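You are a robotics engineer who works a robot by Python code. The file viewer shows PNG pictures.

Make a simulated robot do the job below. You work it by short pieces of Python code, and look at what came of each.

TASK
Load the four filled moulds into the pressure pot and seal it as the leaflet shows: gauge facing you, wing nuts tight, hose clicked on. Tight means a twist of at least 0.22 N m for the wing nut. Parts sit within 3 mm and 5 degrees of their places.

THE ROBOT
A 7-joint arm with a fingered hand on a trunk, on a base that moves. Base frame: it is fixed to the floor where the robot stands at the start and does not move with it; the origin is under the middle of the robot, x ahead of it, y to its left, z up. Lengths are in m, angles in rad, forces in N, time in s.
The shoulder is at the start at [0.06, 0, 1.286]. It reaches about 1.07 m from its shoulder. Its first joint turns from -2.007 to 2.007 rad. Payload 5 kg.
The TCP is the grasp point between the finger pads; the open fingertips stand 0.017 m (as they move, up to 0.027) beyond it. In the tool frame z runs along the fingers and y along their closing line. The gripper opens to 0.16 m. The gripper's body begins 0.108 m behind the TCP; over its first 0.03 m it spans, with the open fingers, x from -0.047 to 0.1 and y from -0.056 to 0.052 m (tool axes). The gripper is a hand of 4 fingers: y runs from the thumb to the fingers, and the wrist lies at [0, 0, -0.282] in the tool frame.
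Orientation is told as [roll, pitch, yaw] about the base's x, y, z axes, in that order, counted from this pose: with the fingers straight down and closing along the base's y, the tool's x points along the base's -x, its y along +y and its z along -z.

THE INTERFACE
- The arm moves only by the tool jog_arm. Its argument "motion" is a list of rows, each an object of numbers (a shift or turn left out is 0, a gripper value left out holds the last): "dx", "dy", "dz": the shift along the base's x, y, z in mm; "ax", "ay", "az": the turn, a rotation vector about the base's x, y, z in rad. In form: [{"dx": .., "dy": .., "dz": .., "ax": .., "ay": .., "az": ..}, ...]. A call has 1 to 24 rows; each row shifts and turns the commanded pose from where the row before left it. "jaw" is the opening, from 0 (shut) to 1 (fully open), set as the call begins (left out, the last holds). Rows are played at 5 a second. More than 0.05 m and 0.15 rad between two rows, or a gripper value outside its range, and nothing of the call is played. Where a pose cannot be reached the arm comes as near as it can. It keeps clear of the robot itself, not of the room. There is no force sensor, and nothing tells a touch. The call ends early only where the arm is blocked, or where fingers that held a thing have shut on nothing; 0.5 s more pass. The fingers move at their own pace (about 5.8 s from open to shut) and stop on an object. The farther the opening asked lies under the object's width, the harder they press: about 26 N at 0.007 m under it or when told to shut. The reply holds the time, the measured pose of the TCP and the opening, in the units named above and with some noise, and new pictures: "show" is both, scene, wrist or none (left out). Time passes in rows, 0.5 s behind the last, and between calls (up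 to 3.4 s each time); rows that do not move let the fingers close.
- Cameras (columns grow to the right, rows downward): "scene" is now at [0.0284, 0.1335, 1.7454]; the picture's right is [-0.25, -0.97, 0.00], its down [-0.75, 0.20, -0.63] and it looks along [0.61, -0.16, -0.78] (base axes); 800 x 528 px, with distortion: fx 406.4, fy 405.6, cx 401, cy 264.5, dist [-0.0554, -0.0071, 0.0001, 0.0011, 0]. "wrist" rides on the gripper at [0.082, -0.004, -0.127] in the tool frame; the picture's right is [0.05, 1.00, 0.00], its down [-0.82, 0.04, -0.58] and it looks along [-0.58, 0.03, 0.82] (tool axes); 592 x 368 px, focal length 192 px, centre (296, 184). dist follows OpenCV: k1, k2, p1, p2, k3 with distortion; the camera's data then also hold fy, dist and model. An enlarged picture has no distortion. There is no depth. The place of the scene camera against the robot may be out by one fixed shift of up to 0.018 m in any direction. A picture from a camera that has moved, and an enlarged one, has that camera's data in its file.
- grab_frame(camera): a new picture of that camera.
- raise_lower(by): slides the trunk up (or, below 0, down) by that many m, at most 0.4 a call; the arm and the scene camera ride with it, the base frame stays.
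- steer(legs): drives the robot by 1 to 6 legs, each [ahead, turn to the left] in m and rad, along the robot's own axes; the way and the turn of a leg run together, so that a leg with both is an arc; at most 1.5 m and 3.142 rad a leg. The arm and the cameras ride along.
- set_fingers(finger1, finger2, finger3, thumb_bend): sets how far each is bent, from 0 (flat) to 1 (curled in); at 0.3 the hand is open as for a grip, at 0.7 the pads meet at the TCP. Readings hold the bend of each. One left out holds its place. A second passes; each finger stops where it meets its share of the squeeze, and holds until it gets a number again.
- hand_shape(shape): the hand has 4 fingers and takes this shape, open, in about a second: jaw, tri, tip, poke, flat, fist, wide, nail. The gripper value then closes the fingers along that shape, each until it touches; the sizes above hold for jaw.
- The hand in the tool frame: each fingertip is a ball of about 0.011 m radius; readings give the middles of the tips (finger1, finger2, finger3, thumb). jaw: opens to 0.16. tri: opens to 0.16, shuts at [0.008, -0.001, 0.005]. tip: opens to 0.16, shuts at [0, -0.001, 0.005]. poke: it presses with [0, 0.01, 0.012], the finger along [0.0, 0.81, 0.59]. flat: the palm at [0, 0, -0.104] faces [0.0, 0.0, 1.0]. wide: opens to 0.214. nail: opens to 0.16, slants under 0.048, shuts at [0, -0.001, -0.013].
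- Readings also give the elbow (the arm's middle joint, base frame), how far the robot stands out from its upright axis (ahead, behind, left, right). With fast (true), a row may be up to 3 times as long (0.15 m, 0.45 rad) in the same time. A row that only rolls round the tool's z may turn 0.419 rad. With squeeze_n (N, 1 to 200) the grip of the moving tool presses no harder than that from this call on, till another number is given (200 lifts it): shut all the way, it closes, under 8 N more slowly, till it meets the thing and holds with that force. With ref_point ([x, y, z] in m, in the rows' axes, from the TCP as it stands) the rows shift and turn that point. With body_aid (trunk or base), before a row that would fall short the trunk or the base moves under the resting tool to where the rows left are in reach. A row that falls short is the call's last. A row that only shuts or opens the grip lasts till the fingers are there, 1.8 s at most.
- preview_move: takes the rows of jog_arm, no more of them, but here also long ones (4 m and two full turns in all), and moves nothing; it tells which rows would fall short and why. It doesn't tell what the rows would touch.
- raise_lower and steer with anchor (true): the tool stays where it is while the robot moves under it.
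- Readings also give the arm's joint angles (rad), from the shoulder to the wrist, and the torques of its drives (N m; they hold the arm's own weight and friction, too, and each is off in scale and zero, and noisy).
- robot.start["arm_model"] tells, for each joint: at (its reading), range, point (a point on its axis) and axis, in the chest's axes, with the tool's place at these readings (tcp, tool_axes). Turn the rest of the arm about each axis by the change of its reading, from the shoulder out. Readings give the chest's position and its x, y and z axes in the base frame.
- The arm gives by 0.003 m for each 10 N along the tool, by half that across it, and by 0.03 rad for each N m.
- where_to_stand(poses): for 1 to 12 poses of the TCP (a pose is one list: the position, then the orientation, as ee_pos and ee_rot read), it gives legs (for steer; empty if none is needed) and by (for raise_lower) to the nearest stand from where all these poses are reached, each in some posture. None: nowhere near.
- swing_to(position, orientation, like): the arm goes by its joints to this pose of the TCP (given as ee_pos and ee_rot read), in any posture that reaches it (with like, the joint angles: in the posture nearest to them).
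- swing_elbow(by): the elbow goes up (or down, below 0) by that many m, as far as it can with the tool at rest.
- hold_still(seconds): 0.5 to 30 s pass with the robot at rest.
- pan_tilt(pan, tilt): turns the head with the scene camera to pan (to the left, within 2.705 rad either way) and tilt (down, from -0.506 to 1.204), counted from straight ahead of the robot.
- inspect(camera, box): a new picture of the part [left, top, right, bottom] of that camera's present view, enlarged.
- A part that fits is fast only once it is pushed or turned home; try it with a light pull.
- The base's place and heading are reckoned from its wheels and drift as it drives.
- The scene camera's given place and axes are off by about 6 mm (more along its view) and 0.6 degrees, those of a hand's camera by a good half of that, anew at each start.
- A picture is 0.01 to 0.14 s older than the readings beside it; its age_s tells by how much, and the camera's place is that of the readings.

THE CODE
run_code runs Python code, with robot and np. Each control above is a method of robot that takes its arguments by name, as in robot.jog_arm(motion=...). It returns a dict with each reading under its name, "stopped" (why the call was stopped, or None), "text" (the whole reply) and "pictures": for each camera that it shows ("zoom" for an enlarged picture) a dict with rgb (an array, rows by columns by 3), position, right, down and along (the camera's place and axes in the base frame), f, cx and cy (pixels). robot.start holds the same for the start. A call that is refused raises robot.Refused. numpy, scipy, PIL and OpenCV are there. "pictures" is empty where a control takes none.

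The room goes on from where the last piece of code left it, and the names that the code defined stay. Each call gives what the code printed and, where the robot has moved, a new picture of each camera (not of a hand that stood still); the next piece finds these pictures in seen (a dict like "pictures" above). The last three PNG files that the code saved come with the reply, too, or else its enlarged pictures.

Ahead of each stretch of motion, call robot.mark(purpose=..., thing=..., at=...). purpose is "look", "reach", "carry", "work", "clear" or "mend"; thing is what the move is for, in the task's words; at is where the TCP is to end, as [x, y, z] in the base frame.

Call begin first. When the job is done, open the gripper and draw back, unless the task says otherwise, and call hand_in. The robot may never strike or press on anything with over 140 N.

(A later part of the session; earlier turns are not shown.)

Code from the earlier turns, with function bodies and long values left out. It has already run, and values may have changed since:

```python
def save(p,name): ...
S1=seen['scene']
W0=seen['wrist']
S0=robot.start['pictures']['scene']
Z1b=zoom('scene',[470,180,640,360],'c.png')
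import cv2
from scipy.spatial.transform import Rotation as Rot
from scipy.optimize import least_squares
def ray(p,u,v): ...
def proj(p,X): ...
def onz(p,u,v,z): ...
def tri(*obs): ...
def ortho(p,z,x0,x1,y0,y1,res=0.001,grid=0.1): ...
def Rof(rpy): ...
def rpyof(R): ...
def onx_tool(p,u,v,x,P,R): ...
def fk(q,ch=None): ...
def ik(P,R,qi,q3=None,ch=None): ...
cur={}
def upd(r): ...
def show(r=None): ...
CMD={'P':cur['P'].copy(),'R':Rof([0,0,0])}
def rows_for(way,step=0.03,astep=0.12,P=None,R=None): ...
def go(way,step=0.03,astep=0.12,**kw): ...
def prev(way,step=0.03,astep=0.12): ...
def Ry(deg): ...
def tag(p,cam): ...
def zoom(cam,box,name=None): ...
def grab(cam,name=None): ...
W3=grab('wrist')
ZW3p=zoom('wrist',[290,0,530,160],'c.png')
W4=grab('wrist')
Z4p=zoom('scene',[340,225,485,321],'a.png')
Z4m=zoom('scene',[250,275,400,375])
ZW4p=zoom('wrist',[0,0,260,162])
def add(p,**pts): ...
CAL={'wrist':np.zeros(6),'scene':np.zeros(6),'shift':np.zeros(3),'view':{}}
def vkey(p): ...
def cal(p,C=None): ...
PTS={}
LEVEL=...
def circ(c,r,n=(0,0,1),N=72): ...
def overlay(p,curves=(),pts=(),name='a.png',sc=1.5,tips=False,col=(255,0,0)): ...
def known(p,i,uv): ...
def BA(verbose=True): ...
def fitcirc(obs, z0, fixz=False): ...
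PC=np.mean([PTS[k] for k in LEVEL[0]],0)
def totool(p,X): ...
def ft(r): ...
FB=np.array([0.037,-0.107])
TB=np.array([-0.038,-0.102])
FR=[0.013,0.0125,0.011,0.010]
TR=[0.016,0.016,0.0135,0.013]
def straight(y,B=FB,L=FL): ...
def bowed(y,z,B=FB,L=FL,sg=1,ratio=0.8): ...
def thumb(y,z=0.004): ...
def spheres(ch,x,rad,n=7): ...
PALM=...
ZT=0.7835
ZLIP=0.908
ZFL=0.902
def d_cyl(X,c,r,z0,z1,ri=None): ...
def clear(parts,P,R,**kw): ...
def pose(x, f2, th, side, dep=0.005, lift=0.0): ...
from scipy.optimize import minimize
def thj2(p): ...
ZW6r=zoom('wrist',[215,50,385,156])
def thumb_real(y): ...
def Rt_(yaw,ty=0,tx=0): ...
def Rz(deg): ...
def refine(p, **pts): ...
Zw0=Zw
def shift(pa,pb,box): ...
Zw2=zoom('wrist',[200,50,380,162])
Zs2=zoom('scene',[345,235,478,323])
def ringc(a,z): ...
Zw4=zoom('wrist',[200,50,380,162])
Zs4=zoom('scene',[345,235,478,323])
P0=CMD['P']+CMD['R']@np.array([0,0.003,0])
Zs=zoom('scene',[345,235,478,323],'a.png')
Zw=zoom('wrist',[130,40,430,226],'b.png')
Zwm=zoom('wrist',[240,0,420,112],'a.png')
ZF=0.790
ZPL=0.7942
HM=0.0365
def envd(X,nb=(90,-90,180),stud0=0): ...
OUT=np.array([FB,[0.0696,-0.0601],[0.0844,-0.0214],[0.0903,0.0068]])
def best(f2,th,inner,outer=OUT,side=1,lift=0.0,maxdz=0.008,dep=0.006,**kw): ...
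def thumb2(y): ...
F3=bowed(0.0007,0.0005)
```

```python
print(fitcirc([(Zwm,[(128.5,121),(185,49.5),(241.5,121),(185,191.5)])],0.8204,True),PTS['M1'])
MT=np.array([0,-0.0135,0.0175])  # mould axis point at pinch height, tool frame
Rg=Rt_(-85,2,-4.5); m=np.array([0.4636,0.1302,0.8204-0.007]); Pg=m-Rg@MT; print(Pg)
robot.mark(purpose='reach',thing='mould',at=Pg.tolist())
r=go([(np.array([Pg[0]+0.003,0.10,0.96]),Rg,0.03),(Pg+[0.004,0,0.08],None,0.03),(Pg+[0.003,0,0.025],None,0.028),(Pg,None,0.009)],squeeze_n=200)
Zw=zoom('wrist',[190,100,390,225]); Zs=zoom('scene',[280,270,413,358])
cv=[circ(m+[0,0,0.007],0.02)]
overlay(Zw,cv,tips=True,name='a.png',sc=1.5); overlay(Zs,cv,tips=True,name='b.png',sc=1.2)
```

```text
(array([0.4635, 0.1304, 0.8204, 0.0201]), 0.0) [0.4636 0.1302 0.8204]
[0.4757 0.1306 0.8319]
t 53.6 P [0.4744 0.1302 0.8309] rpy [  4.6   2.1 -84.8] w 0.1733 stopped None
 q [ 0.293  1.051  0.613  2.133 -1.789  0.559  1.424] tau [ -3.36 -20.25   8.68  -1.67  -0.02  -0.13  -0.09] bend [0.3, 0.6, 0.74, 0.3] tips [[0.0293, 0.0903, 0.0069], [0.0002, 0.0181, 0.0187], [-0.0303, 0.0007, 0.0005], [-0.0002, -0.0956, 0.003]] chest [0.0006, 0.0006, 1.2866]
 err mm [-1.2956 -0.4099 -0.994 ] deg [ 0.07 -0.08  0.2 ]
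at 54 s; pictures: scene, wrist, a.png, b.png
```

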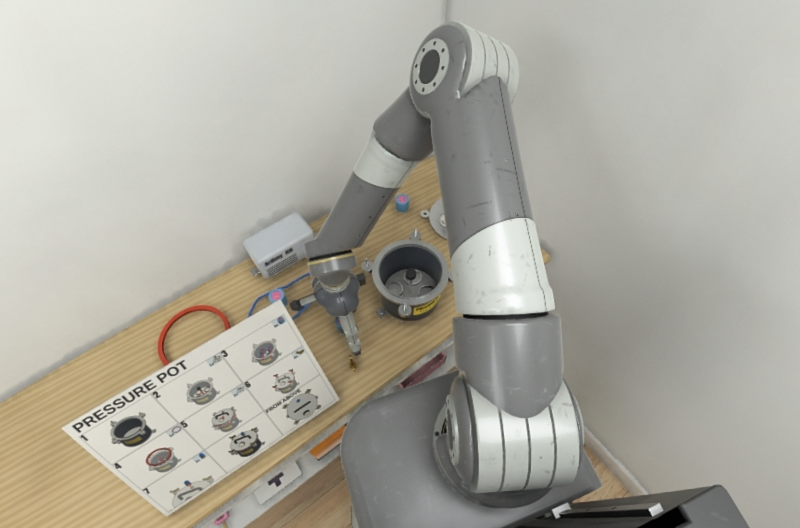

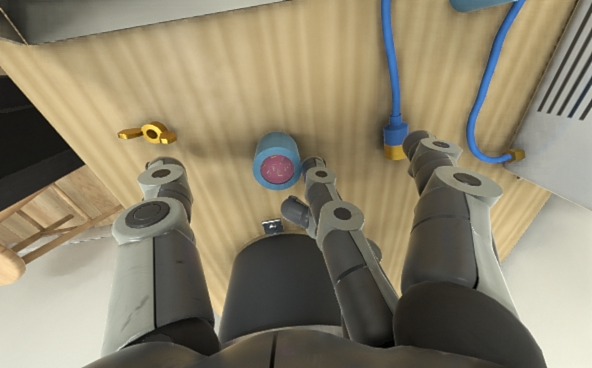

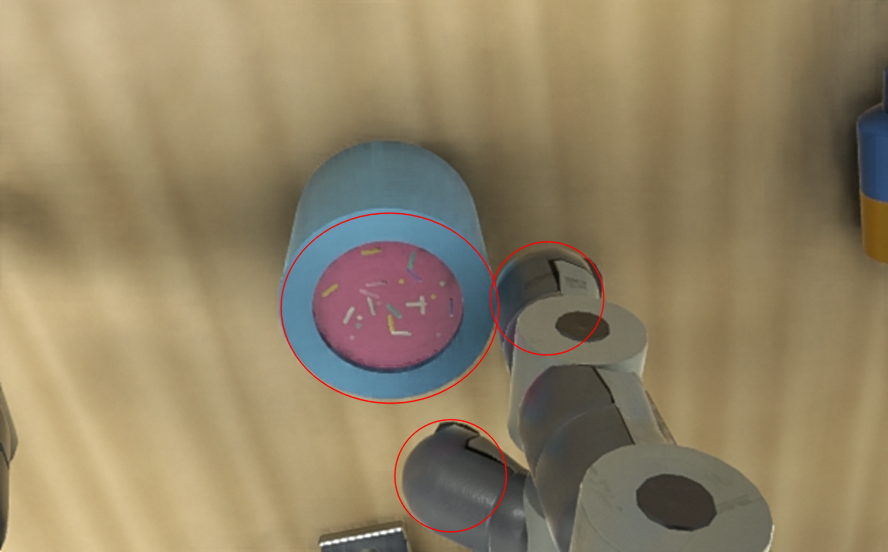

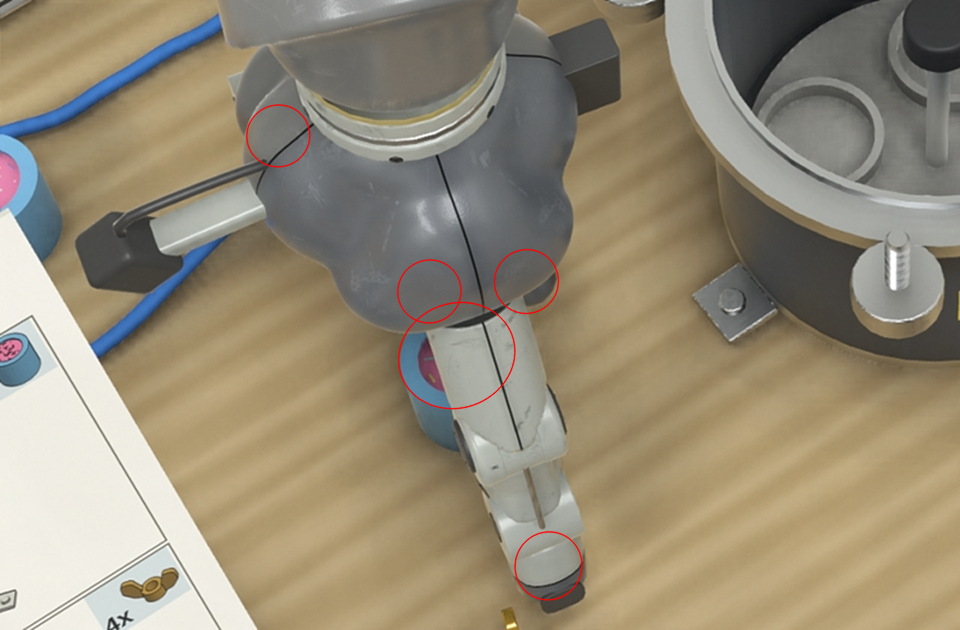

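```python
Zpot=zoom('scene',[345,235,478,323]); ZnutA=zoom('wrist',[98,102,198,164],'b.png'); Zcoup=zoom('wrist',[345,100,455,168],'c.png')
r=go([(CMD['P']+CMD['R']@np.array([0.0007,-0.001,0]),None)],squeeze_n=6)
ft(robot.set_fingers(thumb_bend=1.0))
ft(robot.hold_still(seconds=2.2))
MB=[205,105,365,205]
Zm0=zoom('wrist',MB); overlay(Zm0,cv,tips=True,name='a.png',sc=1.5)
```

```text
t 54.2 P [0.4742 0.1297 0.8305] rpy [  4.6   2.1 -84.8] w 0.1745 stopped None
 q [ 0.291  1.051  0.613  2.135 -1.794  0.56   1.431] tau [ -3.45 -20.19   8.11  -0.82  -0.19  -0.15  -0.03] bend [0.3, 0.6, 0.74, 0.3] tips [[0.0293, 0.0903, 0.0069], [0.0002, 0.0181, 0.0187], [-0.0303, 0.0007, 0.0005], [-0.0006, -0.0974, 0.0017]] chest [0.0006, 0.0006, 1.2866]
 err mm [-0.4413 -1.5227 -1.34  ] deg [ 0.07 -0.08  0.2 ]
55.4 fingers 0.1578 [0.3, 0.6, 0.74, 0.32] [[0.0293, 0.0903, 0.0069], [0.0002, 0.0181, 0.0187], [-0.0303, 0.0007, 0.0005], [-0.0001, -0.0799, 0.0082]] None
57.6 fingers 0.1143 [0.3, 0.57, 0.74, 0.69] [[0.0293, 0.0903, 0.0069], [-0.0003, 0.0245, 0.0201], [-0.0303, 0.0007, 0.0005], [0.0009, -0.0349, 0.0125]] None
at 58 s; pictures: scene, wrist, b.png, c.png, a.png
```

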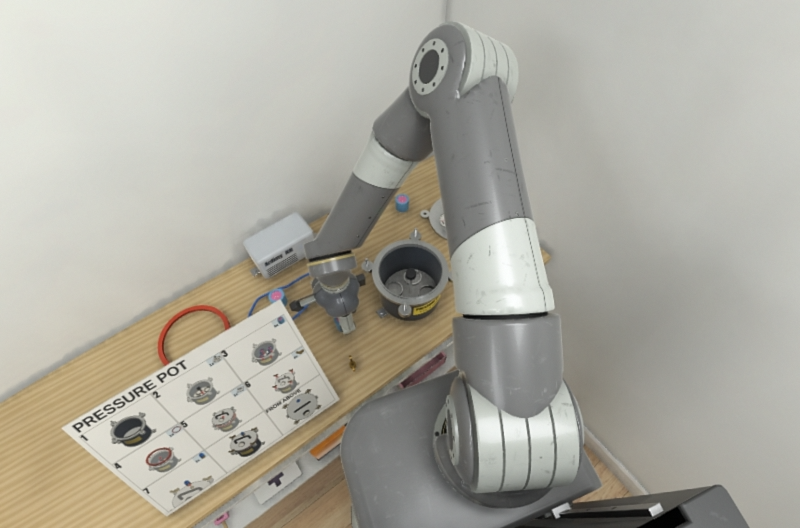

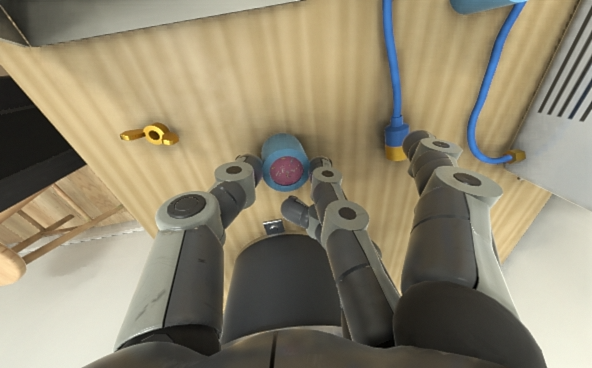

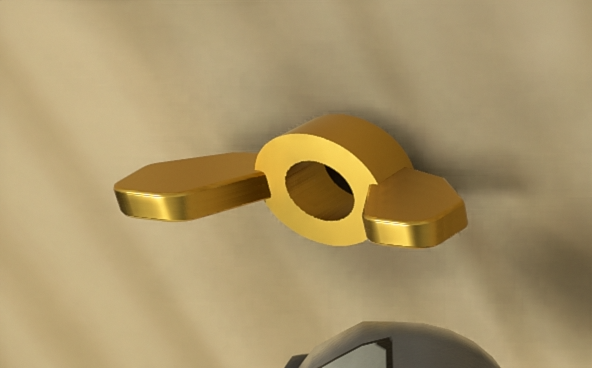

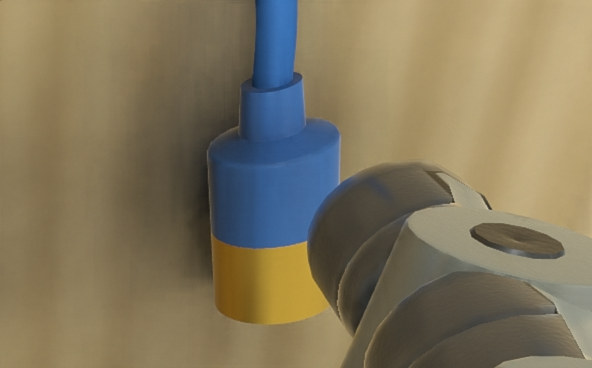

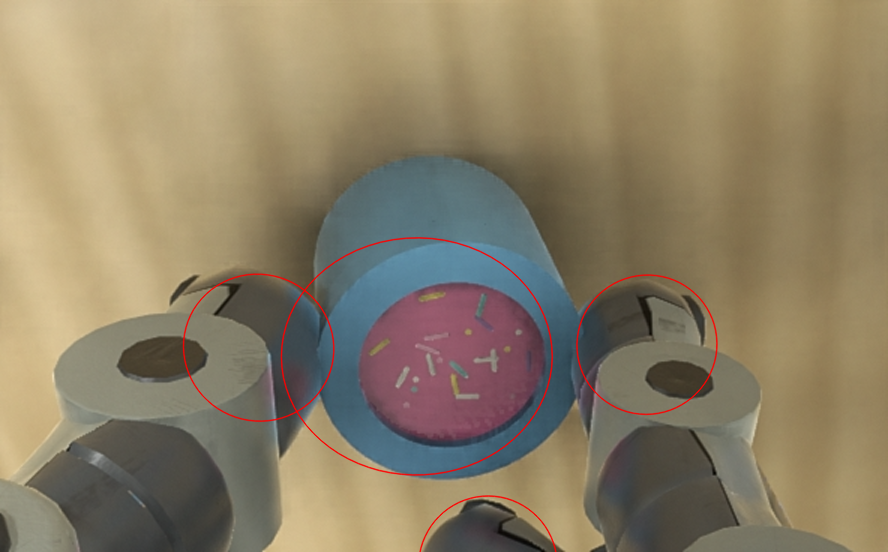

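```python
from scipy.ndimage import map_coordinates, gaussian_filter
def edgefit(p,model,x0,sig,rng=(10,5,3),chan=None):
    # model(x)-> list of 3D polylines; snaps them to colour edges
    ps=p if isinstance(p,list) else [p]; qs=[cal(a) for a in ps]
    ims=[gaussian_filter(cv2.cvtColor(a['rgb'],cv2.COLOR_RGB2LAB).astype(float),(0.8,0.8,0))*(np.array([1,2,2.]) if chan is None else np.array(chan)) for a in ps]
    x=np.array(x0,float); sig=np.array(sig,float)
    for R_ in rng:
        T=[]
        for i,(q,im) in enumerate(zip(qs,ims)):
            for c in model(x,i):
                uv=proj(q,c); t=np.gradient(uv,axis=0); n=np.stack([-t[:,1],t[:,0]],1); n/=np.linalg.norm(n,axis=1)[:,None]+1e-9
                s=np.arange(-R_-1,R_+1.01,0.25); S=uv[:,None]+n[:,None]*s[None,:,None]
                v=np.stack([map_coordinates(im[...,k],[S[...,1],S[...,0]],order=1,mode='nearest') for k in range(3)],-1)
                g=np.linalg.norm(v[:,8:]-v[:,:-8],axis=-1); j=g.argmax(1); gm=g.max(1)
                ok=(gm>4)&(j>0)&(j<g.shape[1]-1)&(uv[:,0]>2)&(uv[:,1]>2)&(uv[:,0]<im.shape[1]-3)&(uv[:,1]<im.shape[0]-3)
                T.append((uv+n*s[4:-4][j][:,None],n,ok))
        def f(x_):
            e=[];k=0
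            for i,q in enumerate(qs):
                for c in model(x_,i): e.append((((proj(q,c)-T[k][0])*T[k][1]).sum(1))[T[k][2]]); k+=1
            return np.concatenate(e+[(x_-x0)/sig])
        s_=least_squares(f,x,x_scale=sig,loss='cauchy',f_scale=1.0); x=s_.x
    e=s_.fun[:-len(x)]; return x,(len(e),round(float(np.median(np.abs(e))),2))
def arc(c,r,n,toward,a0,a1,N=30):
    n=np.array(n,float); n/=np.linalg.norm(n); a=toward-(toward@n)*n; a/=np.linalg.norm(a); b=np.cross(n,a); t=np.radians(np.linspace(a0,a1,N))
    return c+r*(np.outer(np.cos(t),a)+np.outer(np.sin(t),b))
def pink(p,near):
    lab=cv2.cvtColor(p['rgb'],cv2.COLOR_RGB2LAB).astype(int); mk=((lab[...,1]>140)&(lab[...,2]<138)).astype(np.uint8)
    mk=cv2.morphologyEx(mk,cv2.MORPH_CLOSE,np.ones((7,7),np.uint8)); cs,_=cv2.findContours(mk,cv2.RETR_EXTERNAL,cv2.CHAIN_APPROX_NONE)
    es=[cv2.fitEllipse(cv2.convexHull(c))[0] for c in cs if cv2.contourArea(c)>150]; return min(es,key=lambda e:np.linalg.norm(np.array(e)-near))
RM=0.020
def mouldpose(p,top0,name=None,fitH=False):
    q=cal(p); top0=onz(q,*pink(p,proj(q,top0)[0]),top0[2]-0.0005); tw=q['position']-top0
    def model(x,i=0):
        n=np.array([x[3],x[4],1.]); n/=np.linalg.norm(n)
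        return [arc(x[:3],RM,n,tw,-70,70),arc(x[:3],RM,n,tw,110,250),arc(x[:3]-n*x[5],RM,n,tw,-62,62,40)]
    x,e=edgefit(p,model,[*top0,0,0,HM],[0.005,0.005,0.003,0.2,0.2,1e-5] if not fitH else [0.005,0.005,0.003,1e-4,1e-4,0.005],rng=(11,7,4,2))
    if name: overlay(p,model(x),name=name)
    n=np.array([x[3],x[4],1.]); n/=np.linalg.norm(n); print('mould top',x[:3],'tilt deg',np.degrees(x[3:5]).round(1),'H',round(x[5],4),e,'tool',totool(p,x[:3]),p['R'].T@n); return x[:3],n
mouldpose(Zw,m+[0,0,0.007],'a.png',True); top,n=mouldpose(Zm0,m+[0,0,0.007],'b.png')
Wf=grab('wrist'); print('th',onx_tool(cal(Wf),234,170,0.013,Wf['P'],Wf['R']),onx_tool(cal(Wf),187,206,0.017,Wf['P'],Wf['R']))
for y2 in (0.0245,0.029,0.034): print(y2,best(straight(y2),thumb_real(y2-0.0595),F3,nb=(90,180)))
```

```text
mould top [0.463  0.131  0.8203] tilt deg [0. 0.] H 0.0367 (98, 0.22) tool [ 0.0015 -0.0121  0.0097] [ 0.036   0.0799 -0.9962]
mould top [0.4688 0.1307 0.8218] tilt deg [4.2 0.4] H 0.0365 (99, 0.23) tool [ 0.0011 -0.0056  0.0085] [ 0.0355  0.1527 -0.9876]
th [ 0.013  -0.0414 -0.0117] [ 0.017 -0.053 -0.054]
0.0245 (array([17.3,  1.4, -3.9]), np.float64(-0.0022), [('th-nb90', 2.7), ('th-wall', 2.7), ('out-flange', 2.7), ('f2-wall', 2.8), ('f2-flange', 4.0)])
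0.029 (array([20.4, -0.8, -3.5]), np.float64(-0.0042), [('out-flange', 1.0), ('th-nb90', 1.1), ('th-wall', 1.1), ('f2-wall', 1.1), ('f2-flange', 2.4)])
0.034 (array([22.9, -2.6, -2.4]), np.float64(-0.0069), [('out-flange', -0.5), ('th-nb90', -0.5), ('f2-wall', -0.4), ('th-wall', -0.2), ('f2-flange', 1.0)])
at 58 s; pictures: a.png, b.png
```

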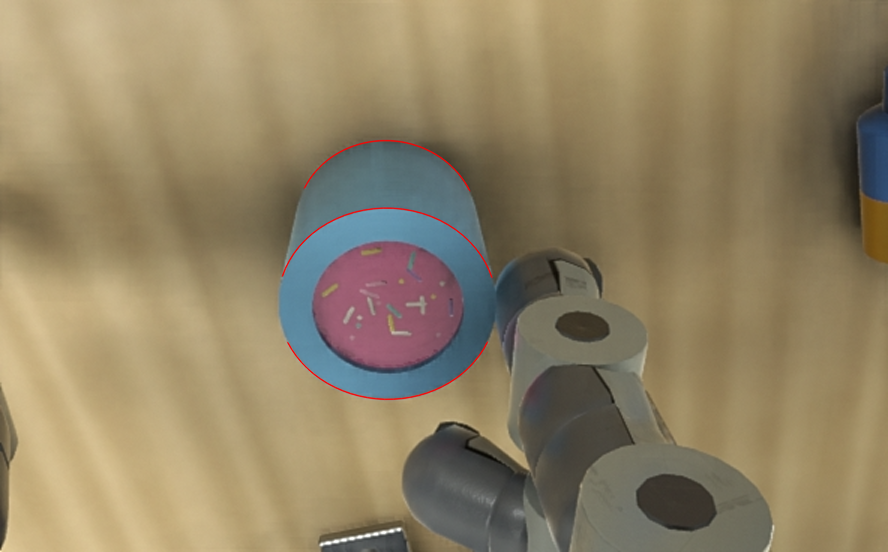

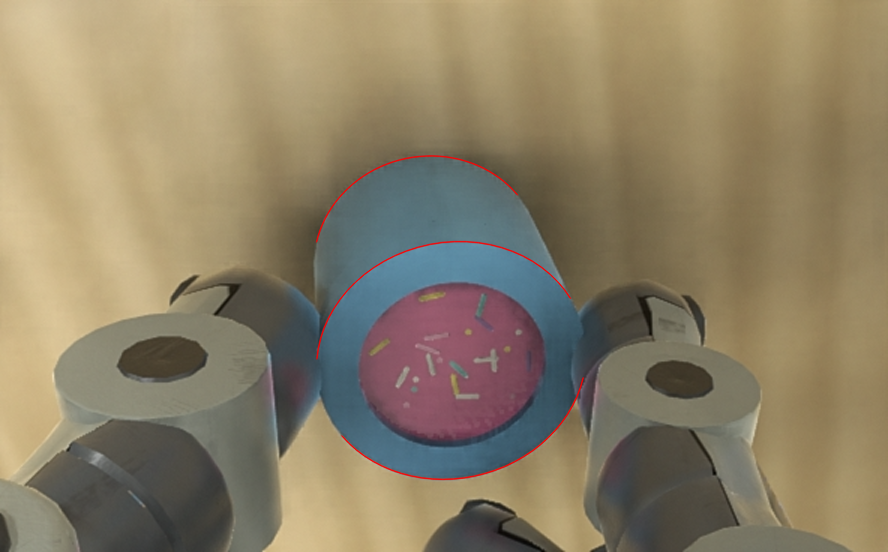

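```python
def handparts():
    t=np.array(cur['fingertips'])
    return {'f2':spheres(straight(t[1,1]),0,FR),'th':spheres(thumb_real(t[3,1]),0,TR),'out':spheres(OUT,0.03,FR),'palm':PALM,'in':spheres(bowed(*t[2,1:]),-0.03,FR)}
def plan_seat(topt,nt,nb,maxtilt=3.0,lift=0.002):
    parts=handparts(); bt=topt-nt*HM
    def PR(x,l):
        R=Rz(x[0])@Rt_(180,x[1],x[2]); return np.array([0.044,0,ZPL+l])-R@bt,R
    def tilt(x): return np.degrees(np.arccos((PR(x,0)[1]@nt)[2]))
    def c(x): return -min(min(clear(parts,*PR(x,l),nb=nb).values()) for l in (lift,0.02,0.045,0.07))+0.002*max(0,tilt(x)-maxtilt)+0.0001*tilt(x)
    x0=np.array([14,2,-6.]); s=minimize(c,x0,method='Nelder-Mead',options=dict(xatol=0.1,fatol=1e-5,initial_simplex=np.vstack([x0,x0+3*np.eye(3)])))
    print('phi,ty,tx',s.x.round(1),'tilt',round(tilt(s.x),1))
    for l in (0,0.02,0.045,0.07): print(l,[(k,round(v*1000,1)) for k,v in sorted(clear(parts,*PR(s.x,l),nb=nb).items(),key=lambda t:t[1])[:4]])
    return s.x
topt=totool(Zm0,top); nt=Zm0['R'].T@n
x=plan_seat(topt,nt,())
RC=np.array([0.4930,-0.0579,0]); RA=62.7
def ringc(a,z=0.8008,c=None): 
    c=RC if c is None else c; return np.array([c[0]+0.0438*np.cos(np.radians(a)),c[1]+0.0438*np.sin(np.radians(a)),z])
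overlay(Zpot,[circ(ringc(RA+90*k),0.024) for k in range(4)],pts=[PTS[k] for k in LEVEL[0]],name='a.png')
```

```text
phi,ty,tx [25.5  4.5 -8.6] tilt 2.5
0 [('f2-wall', 1.9), ('in-wall', 1.9), ('out-flange', 2.2), ('in-flange', 3.3)]
0.02 [('f2-wall', 1.9), ('in-wall', 3.1), ('f2-flange', 6.0), ('in-flange', 6.6)]
0.045 [('f2-wall', 1.9), ('in-knob', 1.9), ('f2-flange', 4.6), ('in-post', 11.0)]
0.07 [('f2-wall', 1.9), ('f2-flange', 3.2), ('in-knob', 11.6), ('th-knob', 13.0)]
at 58 s; pictures: a.png
```

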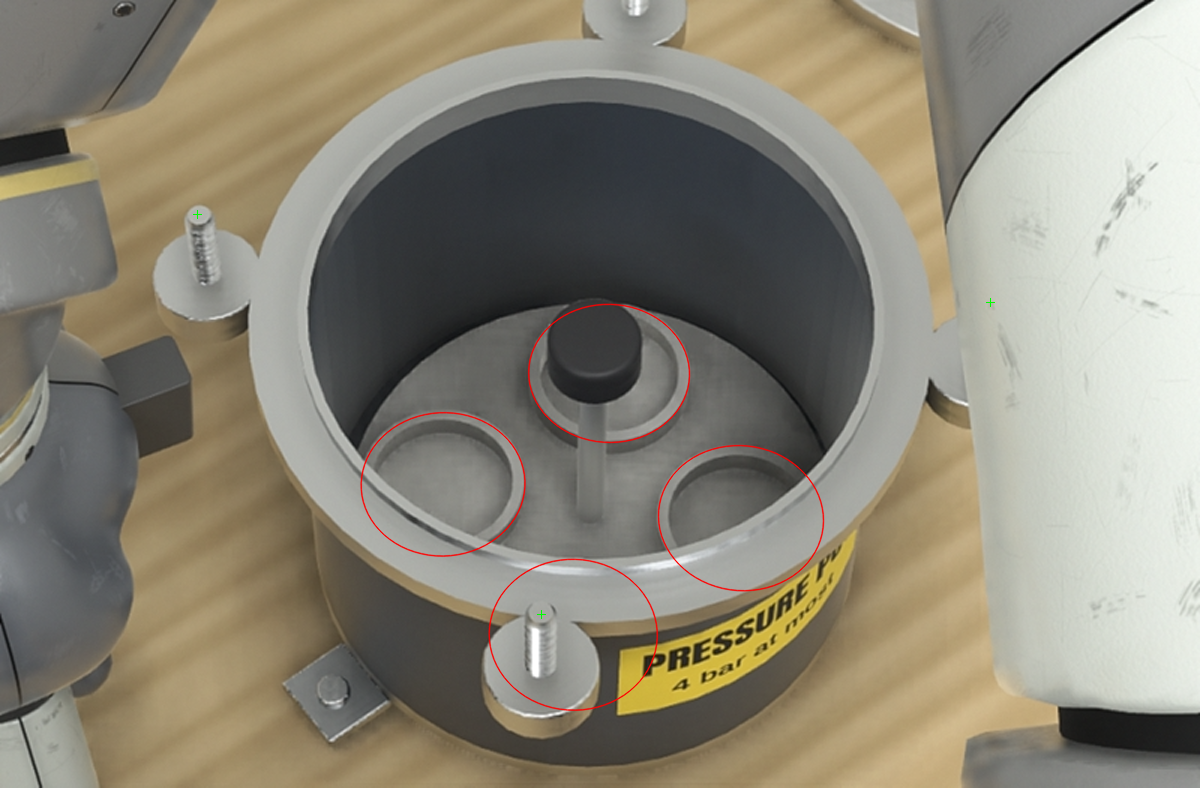

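```python
def seatpose(a,x,lift,topt,nt,c=None):
    R=Rz(a)@Rz(x[0])@Rt_(180,x[1],x[2]); return ringc(a,ZPL+lift,c)-R@(topt-nt*HM),R
def chk(P,R,a,nb):
    Q=Rz(-a); return [(k,round(v*1000,1)) for k,v in sorted(clear(handparts(),Q@(P-[PC[0],PC[1],0]),Q@R,nb=nb).items(),key=lambda t:t[1])[:5]]
x=[22,3,-7.8]; A=152.7
for l in (0,0.02,0.045,0.07): print(chk(*seatpose(A,x,l,topt,nt),A,()))
Ps,Rs=seatpose(A,x,0,topt,nt)
robot.mark(purpose='carry',thing='mould',at=Ps.tolist())
P0=CMD['P'].copy()
r=go([(P0+[0,0,0.012],None,0.006),(P0+[0,-0.012,0.075],Rt_(-80,2.5,-7),0.022),(np.array([0.472,0.075,Ps[2]+0.13]),Rt_(-58,3,-7.8),0.025,0.13),(Ps+[0,0.004,0.135],Rs,0.025,0.14),(Ps+[0,0,0.12],None,0.01)])
Zw=zoom('wrist',[130,10,450,209],'a.png'); Zm=zoom('wrist',MB); Zs=zoom('scene',[335,215,495,325],'b.png')
top,n=mouldpose(Zm,cur['P']+cur['R']@topt)
```

```text
[('out-flange', 2.2), ('f2-wall', 2.9), ('in-wall', 4.2), ('in-flange', 5.4), ('th-wall', 5.5)]
[('f2-wall', 2.9), ('in-wall', 5.3), ('th-wall', 5.5), ('f2-flange', 5.6), ('th-flange', 6.9)]
[('in-knob', -0.2), ('f2-wall', 2.9), ('f2-flange', 4.9), ('in-post', 9.0), ('th-wall', 11.1)]
[('f2-wall', 2.9), ('f2-flange', 4.3), ('in-knob', 11.2), ('th-knob', 16.8), ('th-wall', 17.0)]
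t 61.6 P [ 0.4563 -0.0342  0.9595] rpy [ 7.7  3.1 -5.3] w 0.1137 stopped None
 q [ 1.061  0.92   1.019  2.224 -1.281  0.846 -0.993] tau [ -3.1  -17.43  10.9   -3.15   0.15  -0.26  -0.08] bend [0.3, 0.57, 0.74, 0.68] tips [[0.0293, 0.0903, 0.0069], [-0.0003, 0.0245, 0.0201], [-0.0303, 0.0007, 0.0005], [0.0009, -0.0349, 0.0125]] chest [0.0005, 0.0001, 1.2868]
 err mm [-0.4005 -1.2213 -0.2633] deg [-0.06  0.1  -0.03]
mould top [ 0.455  -0.0358  0.9499] tilt deg [1.2 1.6] H 0.0365 (98, 0.23) tool [ 0.0006 -0.003   0.0093] [ 0.0362  0.1644 -0.9857]
at 62 s; pictures: scene, wrist, a.png, b.png
```

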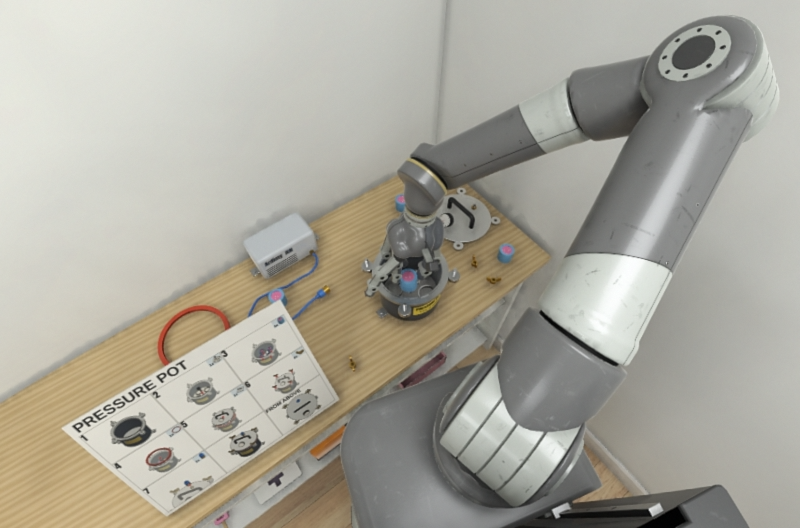

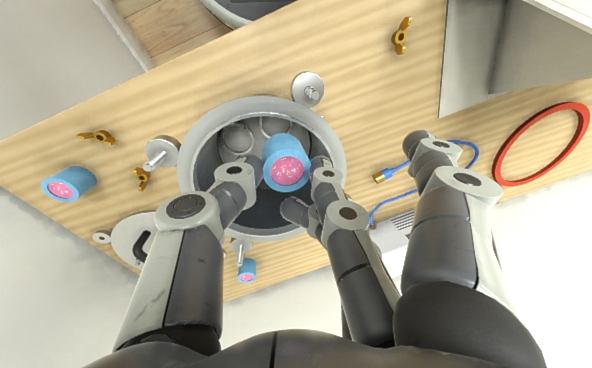

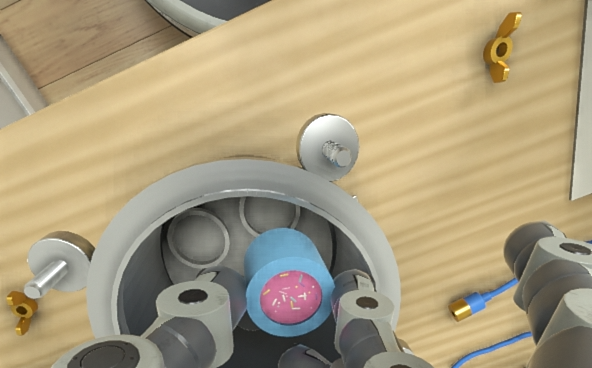

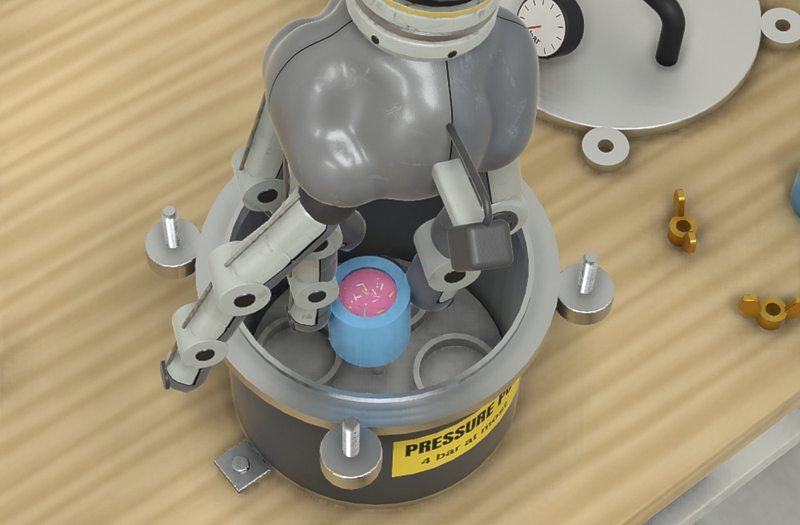

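```python
for p in (W0,W3,W4,ZW6r,Zw0,Zw2,Zw4,Zwm,Zm0,Zm):
    M=np.stack([p['right'],p['down'],p['along']],1); print(p['t'],p['R'].T@(p['position']-p['P']),p['Rc'].T@(p['position']-p['Pc']),np.degrees(Rot.from_matrix(p['R'].T@M).as_rotvec()).round(2))
refine(Zw,sFL=(344,158),sFR=(33,291),N1=(502,50)); refine(Zs,sBL=(169,210),sFR=(591,257),sFL=(350,423),eA=(606,145))
print('f3 j2',onx_tool(cal(Zs),268,196,-0.0173,Zs['P'],Zs['R']),'f1',onx_tool(cal(Zs),246,300,0.0427,Zs['P'],Zs['R']),'f2',onx_tool(cal(Zs),317,246,0.0127,Zs['P'],Zs['R']))
print(shift(Zm0,Zm,(245,195,355,285)))
Zg=zoom('wrist',[440,90,592,195],'a.png')
```

```text
0.0 [ 0.0822 -0.0059 -0.1257] [ 0.0821 -0.006  -0.1258] [-28.18 -26.73  84.06]
6.0 [ 0.0815 -0.0042 -0.1279] [ 0.081  -0.007  -0.1296] [-28.32 -26.63  84.01]
13.2 [ 0.0824 -0.0059 -0.1262] [ 0.0825 -0.005  -0.1265] [-28.14 -26.71  84.03]
23.4 [ 0.0816 -0.0046 -0.1263] [ 0.0809 -0.0044 -0.1259] [-28.19 -26.65  84.06]
42.6 [ 0.0824 -0.0052 -0.1277] [ 0.0833 -0.0049 -0.1263] [-28.26 -26.9   83.91]
44.3 [ 0.0837 -0.0052 -0.1259] [ 0.083  -0.0052 -0.1279] [-28.18 -26.78  84.07]
47.3 [ 0.0805 -0.0046 -0.1272] [ 0.0805 -0.005  -0.1275] [-28.23 -26.67  84.1 ]
51.2 [ 0.0821 -0.0062 -0.128 ] [ 0.082  -0.0046 -0.1239] [-28.03 -26.86  84.04]
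57.6 [ 0.0827 -0.0062 -0.1279] [ 0.0811 -0.0077 -0.1269] [-28.09 -26.72  84.02]
61.6 [ 0.0823 -0.0045 -0.1265] [ 0.0824 -0.0056 -0.1265] [-28.23 -26.68  84.07]
wrist px before [-2.2 -4.1 -1.7 -0.3  0.2 -2.2] after [-0.8 -1.3  0.4  1.1  0.5  0.2] corr [-0.0011 -0.0005  0.0001  0.0003 -0.0002  0.0023]
scene px before [-1.  -0.2 -1.1 -0.3  1.2 -0.1 -1.2  0.2] after [-0.5 -0.4 -0.5 -0.   1.4  0.  -0.4  0.4] corr [ 0.0001 -0.0005 -0.0001  0.0001  0.0001  0.0012]
f3 j2 [-0.0173  0.0456 -0.0494] f1 [ 0.0427  0.07   -0.0585] f2 [ 0.0127  0.0304 -0.0482]
(array([ 3.1438, -0.1098], dtype=float32), 0.85)
at 62 s; pictures: a.png
```

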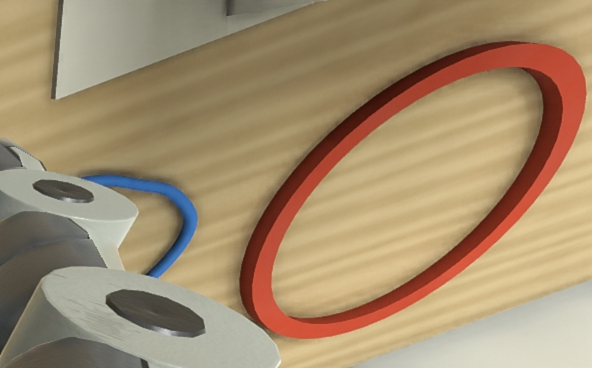

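```python
_ps=(W0,W3,W4,ZW6r,Zw0,Zw2,Zw4,Zwm,Zm0,Zm)
MNT_t=np.mean([p['R'].T@(p['position']-p['P']) for p in _ps],0); MNT_R=Rot.from_matrix([p['R'].T@np.stack([p['right'],p['down'],p['along']],1) for p in _ps]).mean().as_matrix()
def truepose(p):
    q=cal(p); M=np.stack([q['right'],q['down'],q['along']],1); c=CAL['wrist']
    R=M@(MNT_R@Rot.from_rotvec(c[3:]).as_matrix()).T; return q['position']-R@(MNT_t+MNT_R@c[:3]),R
def totool(p,X):
    P,R=truepose(p) if p['cam']=='wrist' else (p['P'],p['R']); return R.T@(X-P)
Zr=zoom('wrist',[205,100,325,175])
def rmodel(x,i=0):
    c=np.array([x[0],x[1],0]); tw=cal(Zr)['position']-c
    if i==0: return [circ(ringc(x[2]+180,x[3],c),x[4],N=50),circ(ringc(x[2]+180,x[3],c),x[5],N=50),arc(ringc(x[2]+90,x[3],c),x[4],[0,0,1],tw,80,140),arc(ringc(x[2]+90,x[3],c),x[4],[0,0,1],tw,220,280),arc(ringc(x[2]+90,x[3],c),x[5],[0,0,1],tw,80,140),arc(ringc(x[2]+90,x[3],c),x[5],[0,0,1],tw,220,280)]
    tw=cal(Zpot)['position']-c
    return [arc(ringc(x[2]+a,x[3],c),r_,[0,0,1],tw,*ab) for r_ in x[4:6] for a,ab in ((0,(40,220)),(180,(130,290)),(270,(-80,110)))]
refine(Zpot,sBL=(133,143),sFL=(361,409.5))
xr,e=edgefit([Zr,Zpot],rmodel,[RC[0],RC[1],RA,0.8008,0.024,0.0206],[0.002,0.002,2,0.002,0.001,0.001],rng=(3,2,1.5)); print(xr,e)
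overlay(Zr,rmodel(xr,0),name='a.png',sc=2)
top,n=mouldpose(Zm,top); print('bottom',top-n*HM,'ring',ringc(xr[2]+90,0.8,xr)); Pt_,Rt__=truepose(Zm); print(Pt_-CMD['P'])
```

```text
scene px before [-1.9 -0.7 -0.4 -0.3] after [-0.6 -0.2  0.6  0.2] corr [-0.0002  0.      0.0003  0.     -0.0003  0.0008]
[ 0.4934 -0.0576 62.4008  0.8014  0.024   0.0206] (373, 0.27)
mould top [ 0.4539 -0.0363  0.95  ] tilt deg [1.1 1.6] H 0.0365 (98, 0.23) tool [ 0.0005 -0.0039  0.0089] [ 0.0367  0.1642 -0.9857]
bottom [ 0.4532 -0.0373  0.9135] ring [ 0.4546 -0.0373  0.8   ]
[-0.0015 -0.0008 -0.0005]
at 62 s; pictures: a.png
```

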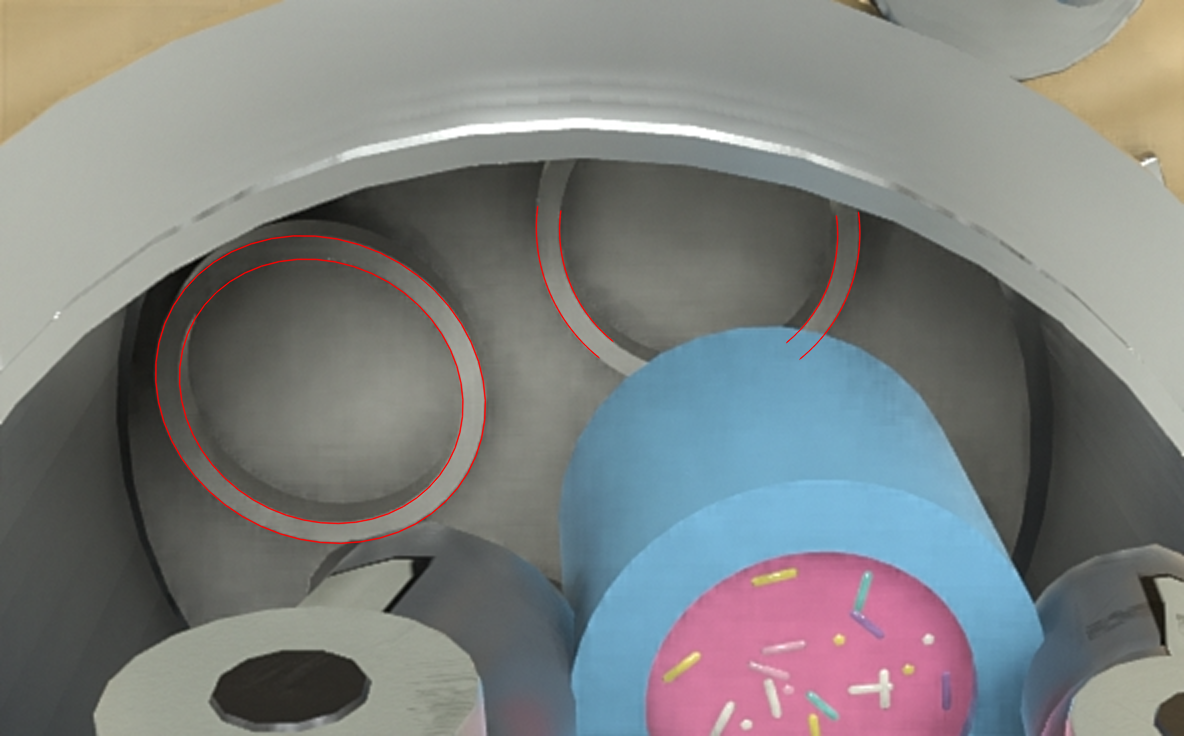

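```python
RC=np.array([xr[0],xr[1],0]); RA=xr[2]; ZR=0.8014; ZPL=0.7948
topt=totool(Zm,top); nt=truepose(Zm)[1].T@n
P0=CMD['P'].copy(); dz=0.8045-0.9135
r=go([(P0+[0,0,-0.05],None,0.017),(P0+[0,0,-0.09],None,0.012),(P0+[0.0012,0,dz+0.004],None,0.006),(P0+[0.0012,0,dz],None,0.002)])
Wf=grab('wrist'); Zw=zoom('wrist',[130,10,450,209],'a.png'); Zs=zoom('scene',[335,215,495,325],'b.png')
```

```text
t 64.2 P [ 0.4592 -0.0333  0.8508] rpy [ 7.7  3.1 -5.3] w 0.1137 stopped None
 q [ 0.904  1.112  0.785  2.14  -1.51   0.693 -0.785] tau [ -3.18 -20.12   9.82  -0.83   0.03  -0.32  -0.12] bend [0.3, 0.57, 0.74, 0.68] tips [[0.0293, 0.0903, 0.0069], [-0.0003, 0.0245, 0.0201], [-0.0303, 0.0007, 0.0005], [0.0009, -0.0349, 0.0125]] chest [0.0007, 0.0006, 1.2863]
 err mm [ 1.2995 -0.3213  0.0367] deg [-0.06  0.1  -0.03]
at 64 s; pictures: scene, wrist, a.png, b.png
```

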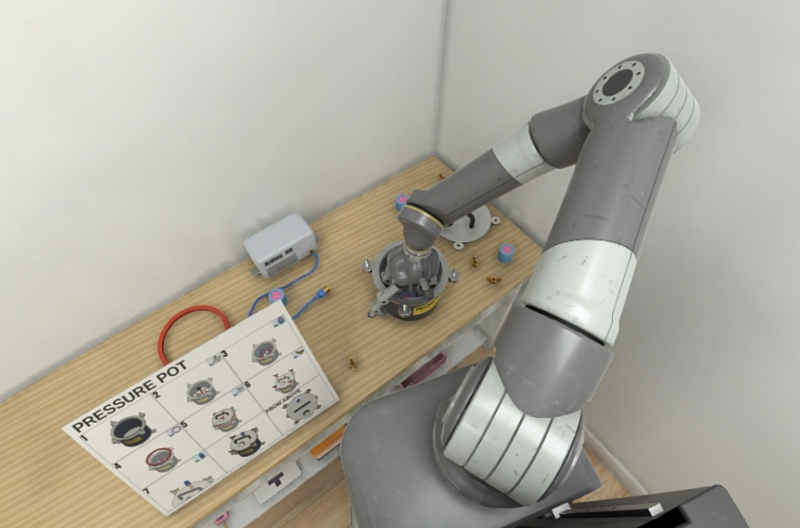

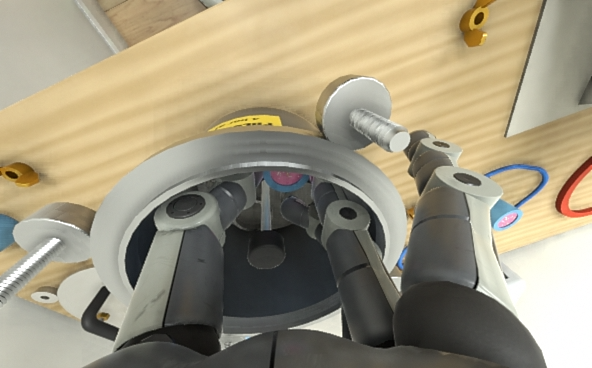

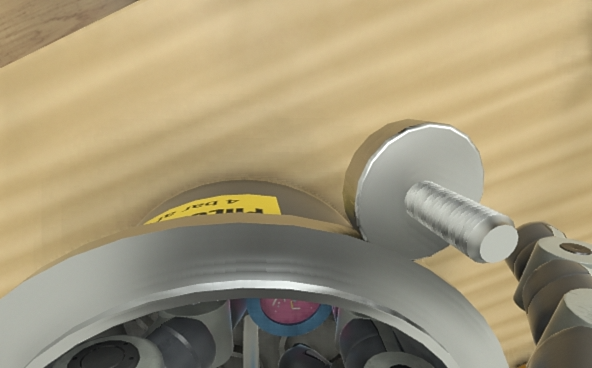

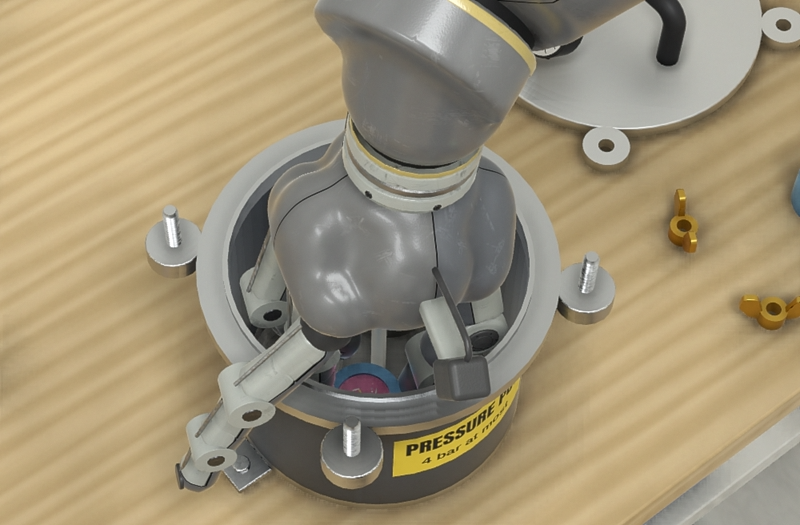

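```python
POT=dict(rf=0.092,zf=0.902,ri=0.0748,zi=0.908,re=0.0145,ze=0.906)
def potmodel(x,i=0):
    c=np.array([x[0],x[1],0]); up=np.array([0,0,1.])
    return [circ(c+up*x[3],x[2],N=150),circ(c+up*x[5],x[4],N=150)]+[circ([*PTS[k][:2],x[7]],x[6],N=36) for k in LEVEL[0]]
xp,e=edgefit([Zw0,Zpot,Z4p,Zr,ZW3p,ZW4p],potmodel,[PC[0],PC[1],*POT.values()],[0.001]*8,rng=(4,3,2,1.5)); print(xp,e)
overlay(Zw0,potmodel(xp),name='a.png',sc=2)
refine(Zw,sFL=(498,243))
overlay(Wf,potmodel(xp),pts=[PTS[k] for k in ('N1','N2','N3','eA','sFL','sFR','M2')],name='b.png',sc=2)
```

```text
[ 0.4947 -0.0564  0.0919  0.902   0.0757  0.9059  0.0147  0.9014] (1574, 0.28)
wrist px before [-13.3  -7. ] after [-0.2 -0.1] corr [-0.0007 -0.0014 -0.0013  0.0003 -0.0005  0.0004]
at 64 s; pictures: a.png, b.png
```

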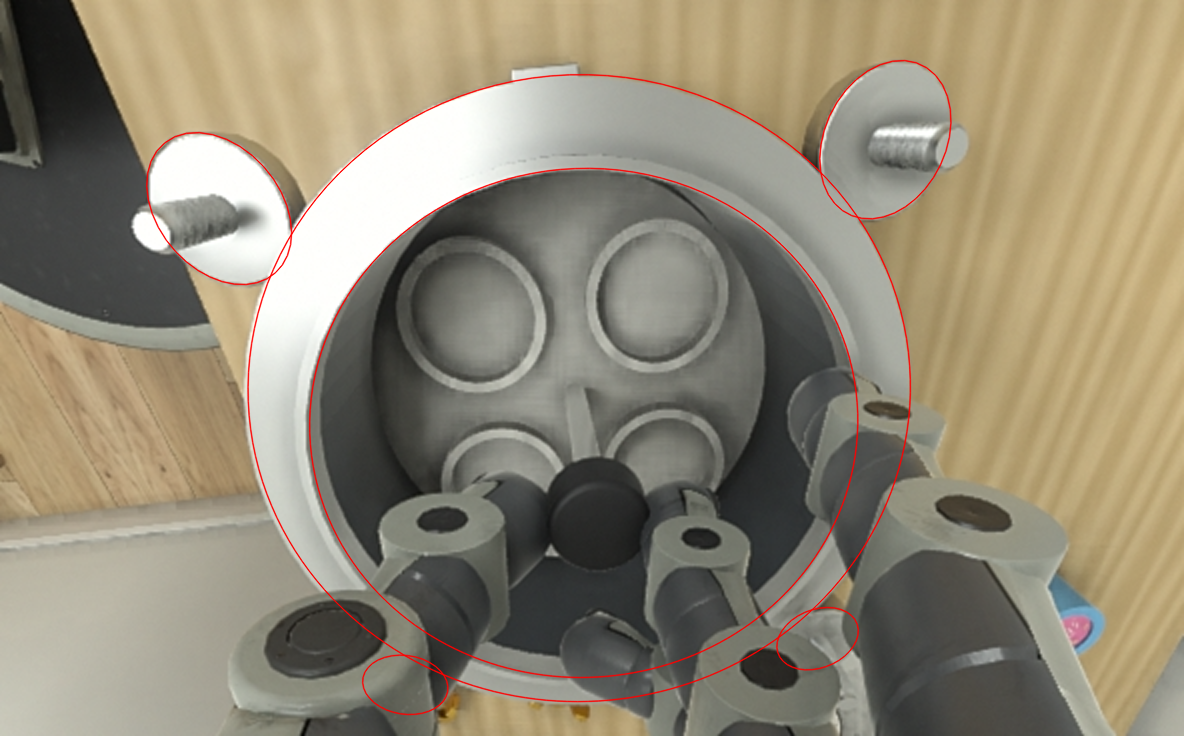

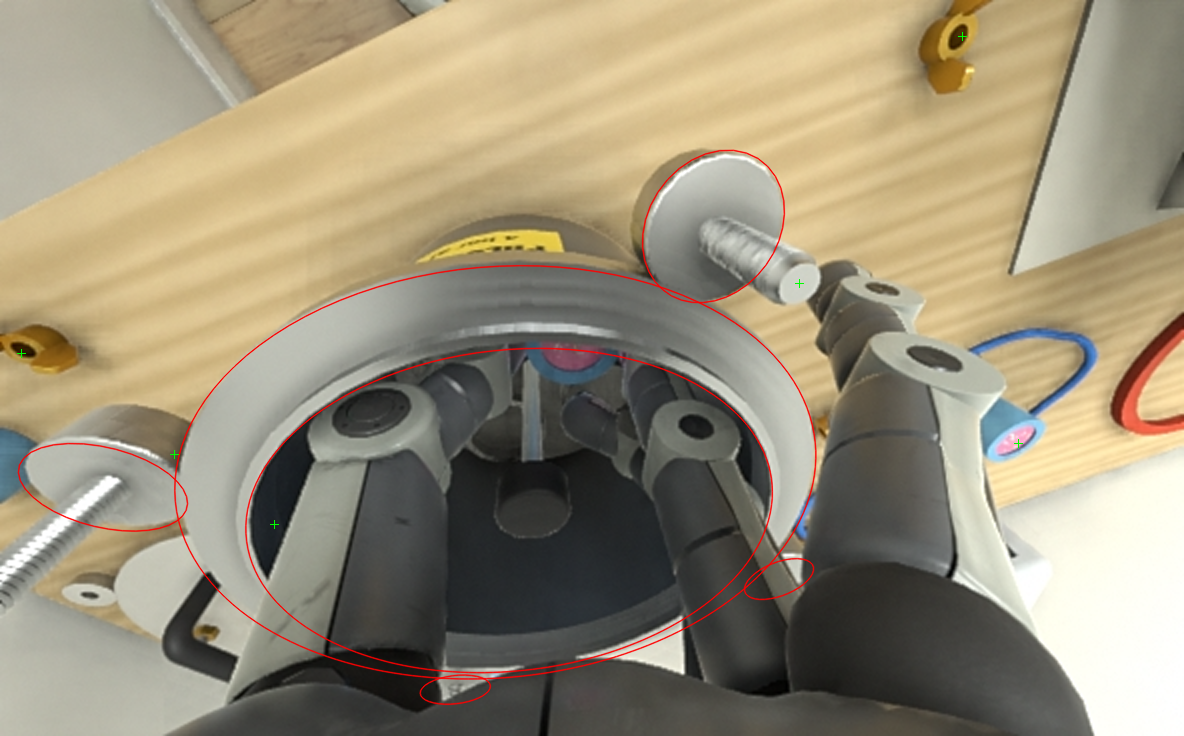

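```python
ZLIP=0.906
def locate(p,extra=(),rng=(8,5,3,2),name=None,base=None):
    k=vkey(p); q0_=CAL['view'].get(k,np.zeros(6)).copy(); CAL['view'][k]=np.zeros(6)
    piv=p['P'] if p['cam']=='wrist' else cal(p)['position']
    curves=(potmodel(xp) if base is None else list(base))+list(extra)
    def model(v,i=0):
        Q=Rot.from_rotvec(v[3:]).as_matrix(); return [(c-v[:3]-piv)@Q+piv for c in curves]
    v,e=edgefit(p,model,q0_,[0.0007]*3+[0.0012]*3,rng=rng); CAL['view'][k]=v; print('locate',p['cam'],v,e)
    if name: overlay(p,curves,name=name,sc=1.5)
def offs(p,a):
    P,R=truepose(p); b=P+R@(topt-nt*HM); print('true-cmd',(P-p['Pc'])*1000,'bottom',b,'to ring mm',(ringc(a,ZR)-b)*1000); return ringc(a,ZR)-b
offs(Wf,RA+90); locate(Wf,name='a.png'); d=offs(Wf,RA+90)
Zm2=zoom('wrist',MB); print(shift(Zm,Zm2,(255,262,345,300)))
locate(Zs); P_,R_=truepose(Wf); overlay(Zs,[circ(P_+R_@topt,RM,R_@nt)],name='b.png',sc=1.5)
```

```text
true-cmd [-0.35    1.2128 -1.7889] bottom [ 0.4556 -0.0354  0.8032] to ring mm [-1.0214 -1.8921 -1.8312]
locate wrist [-0.0003 -0.0018  0.0001  0.0017 -0.0013  0.0027] (288, 0.28)
true-cmd [ 0.0378  0.7895 -0.3366] bottom [ 0.4561 -0.0358  0.8047] to ring mm [-1.4531 -1.5263 -3.2772]
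(array([0.0498, 0.0891], dtype=float32), 0.92)
locate scene [ 0.0001  0.0001  0.      0.0003 -0.0004 -0.0004] (309, 0.24)
at 64 s; pictures: a.png, b.png
```

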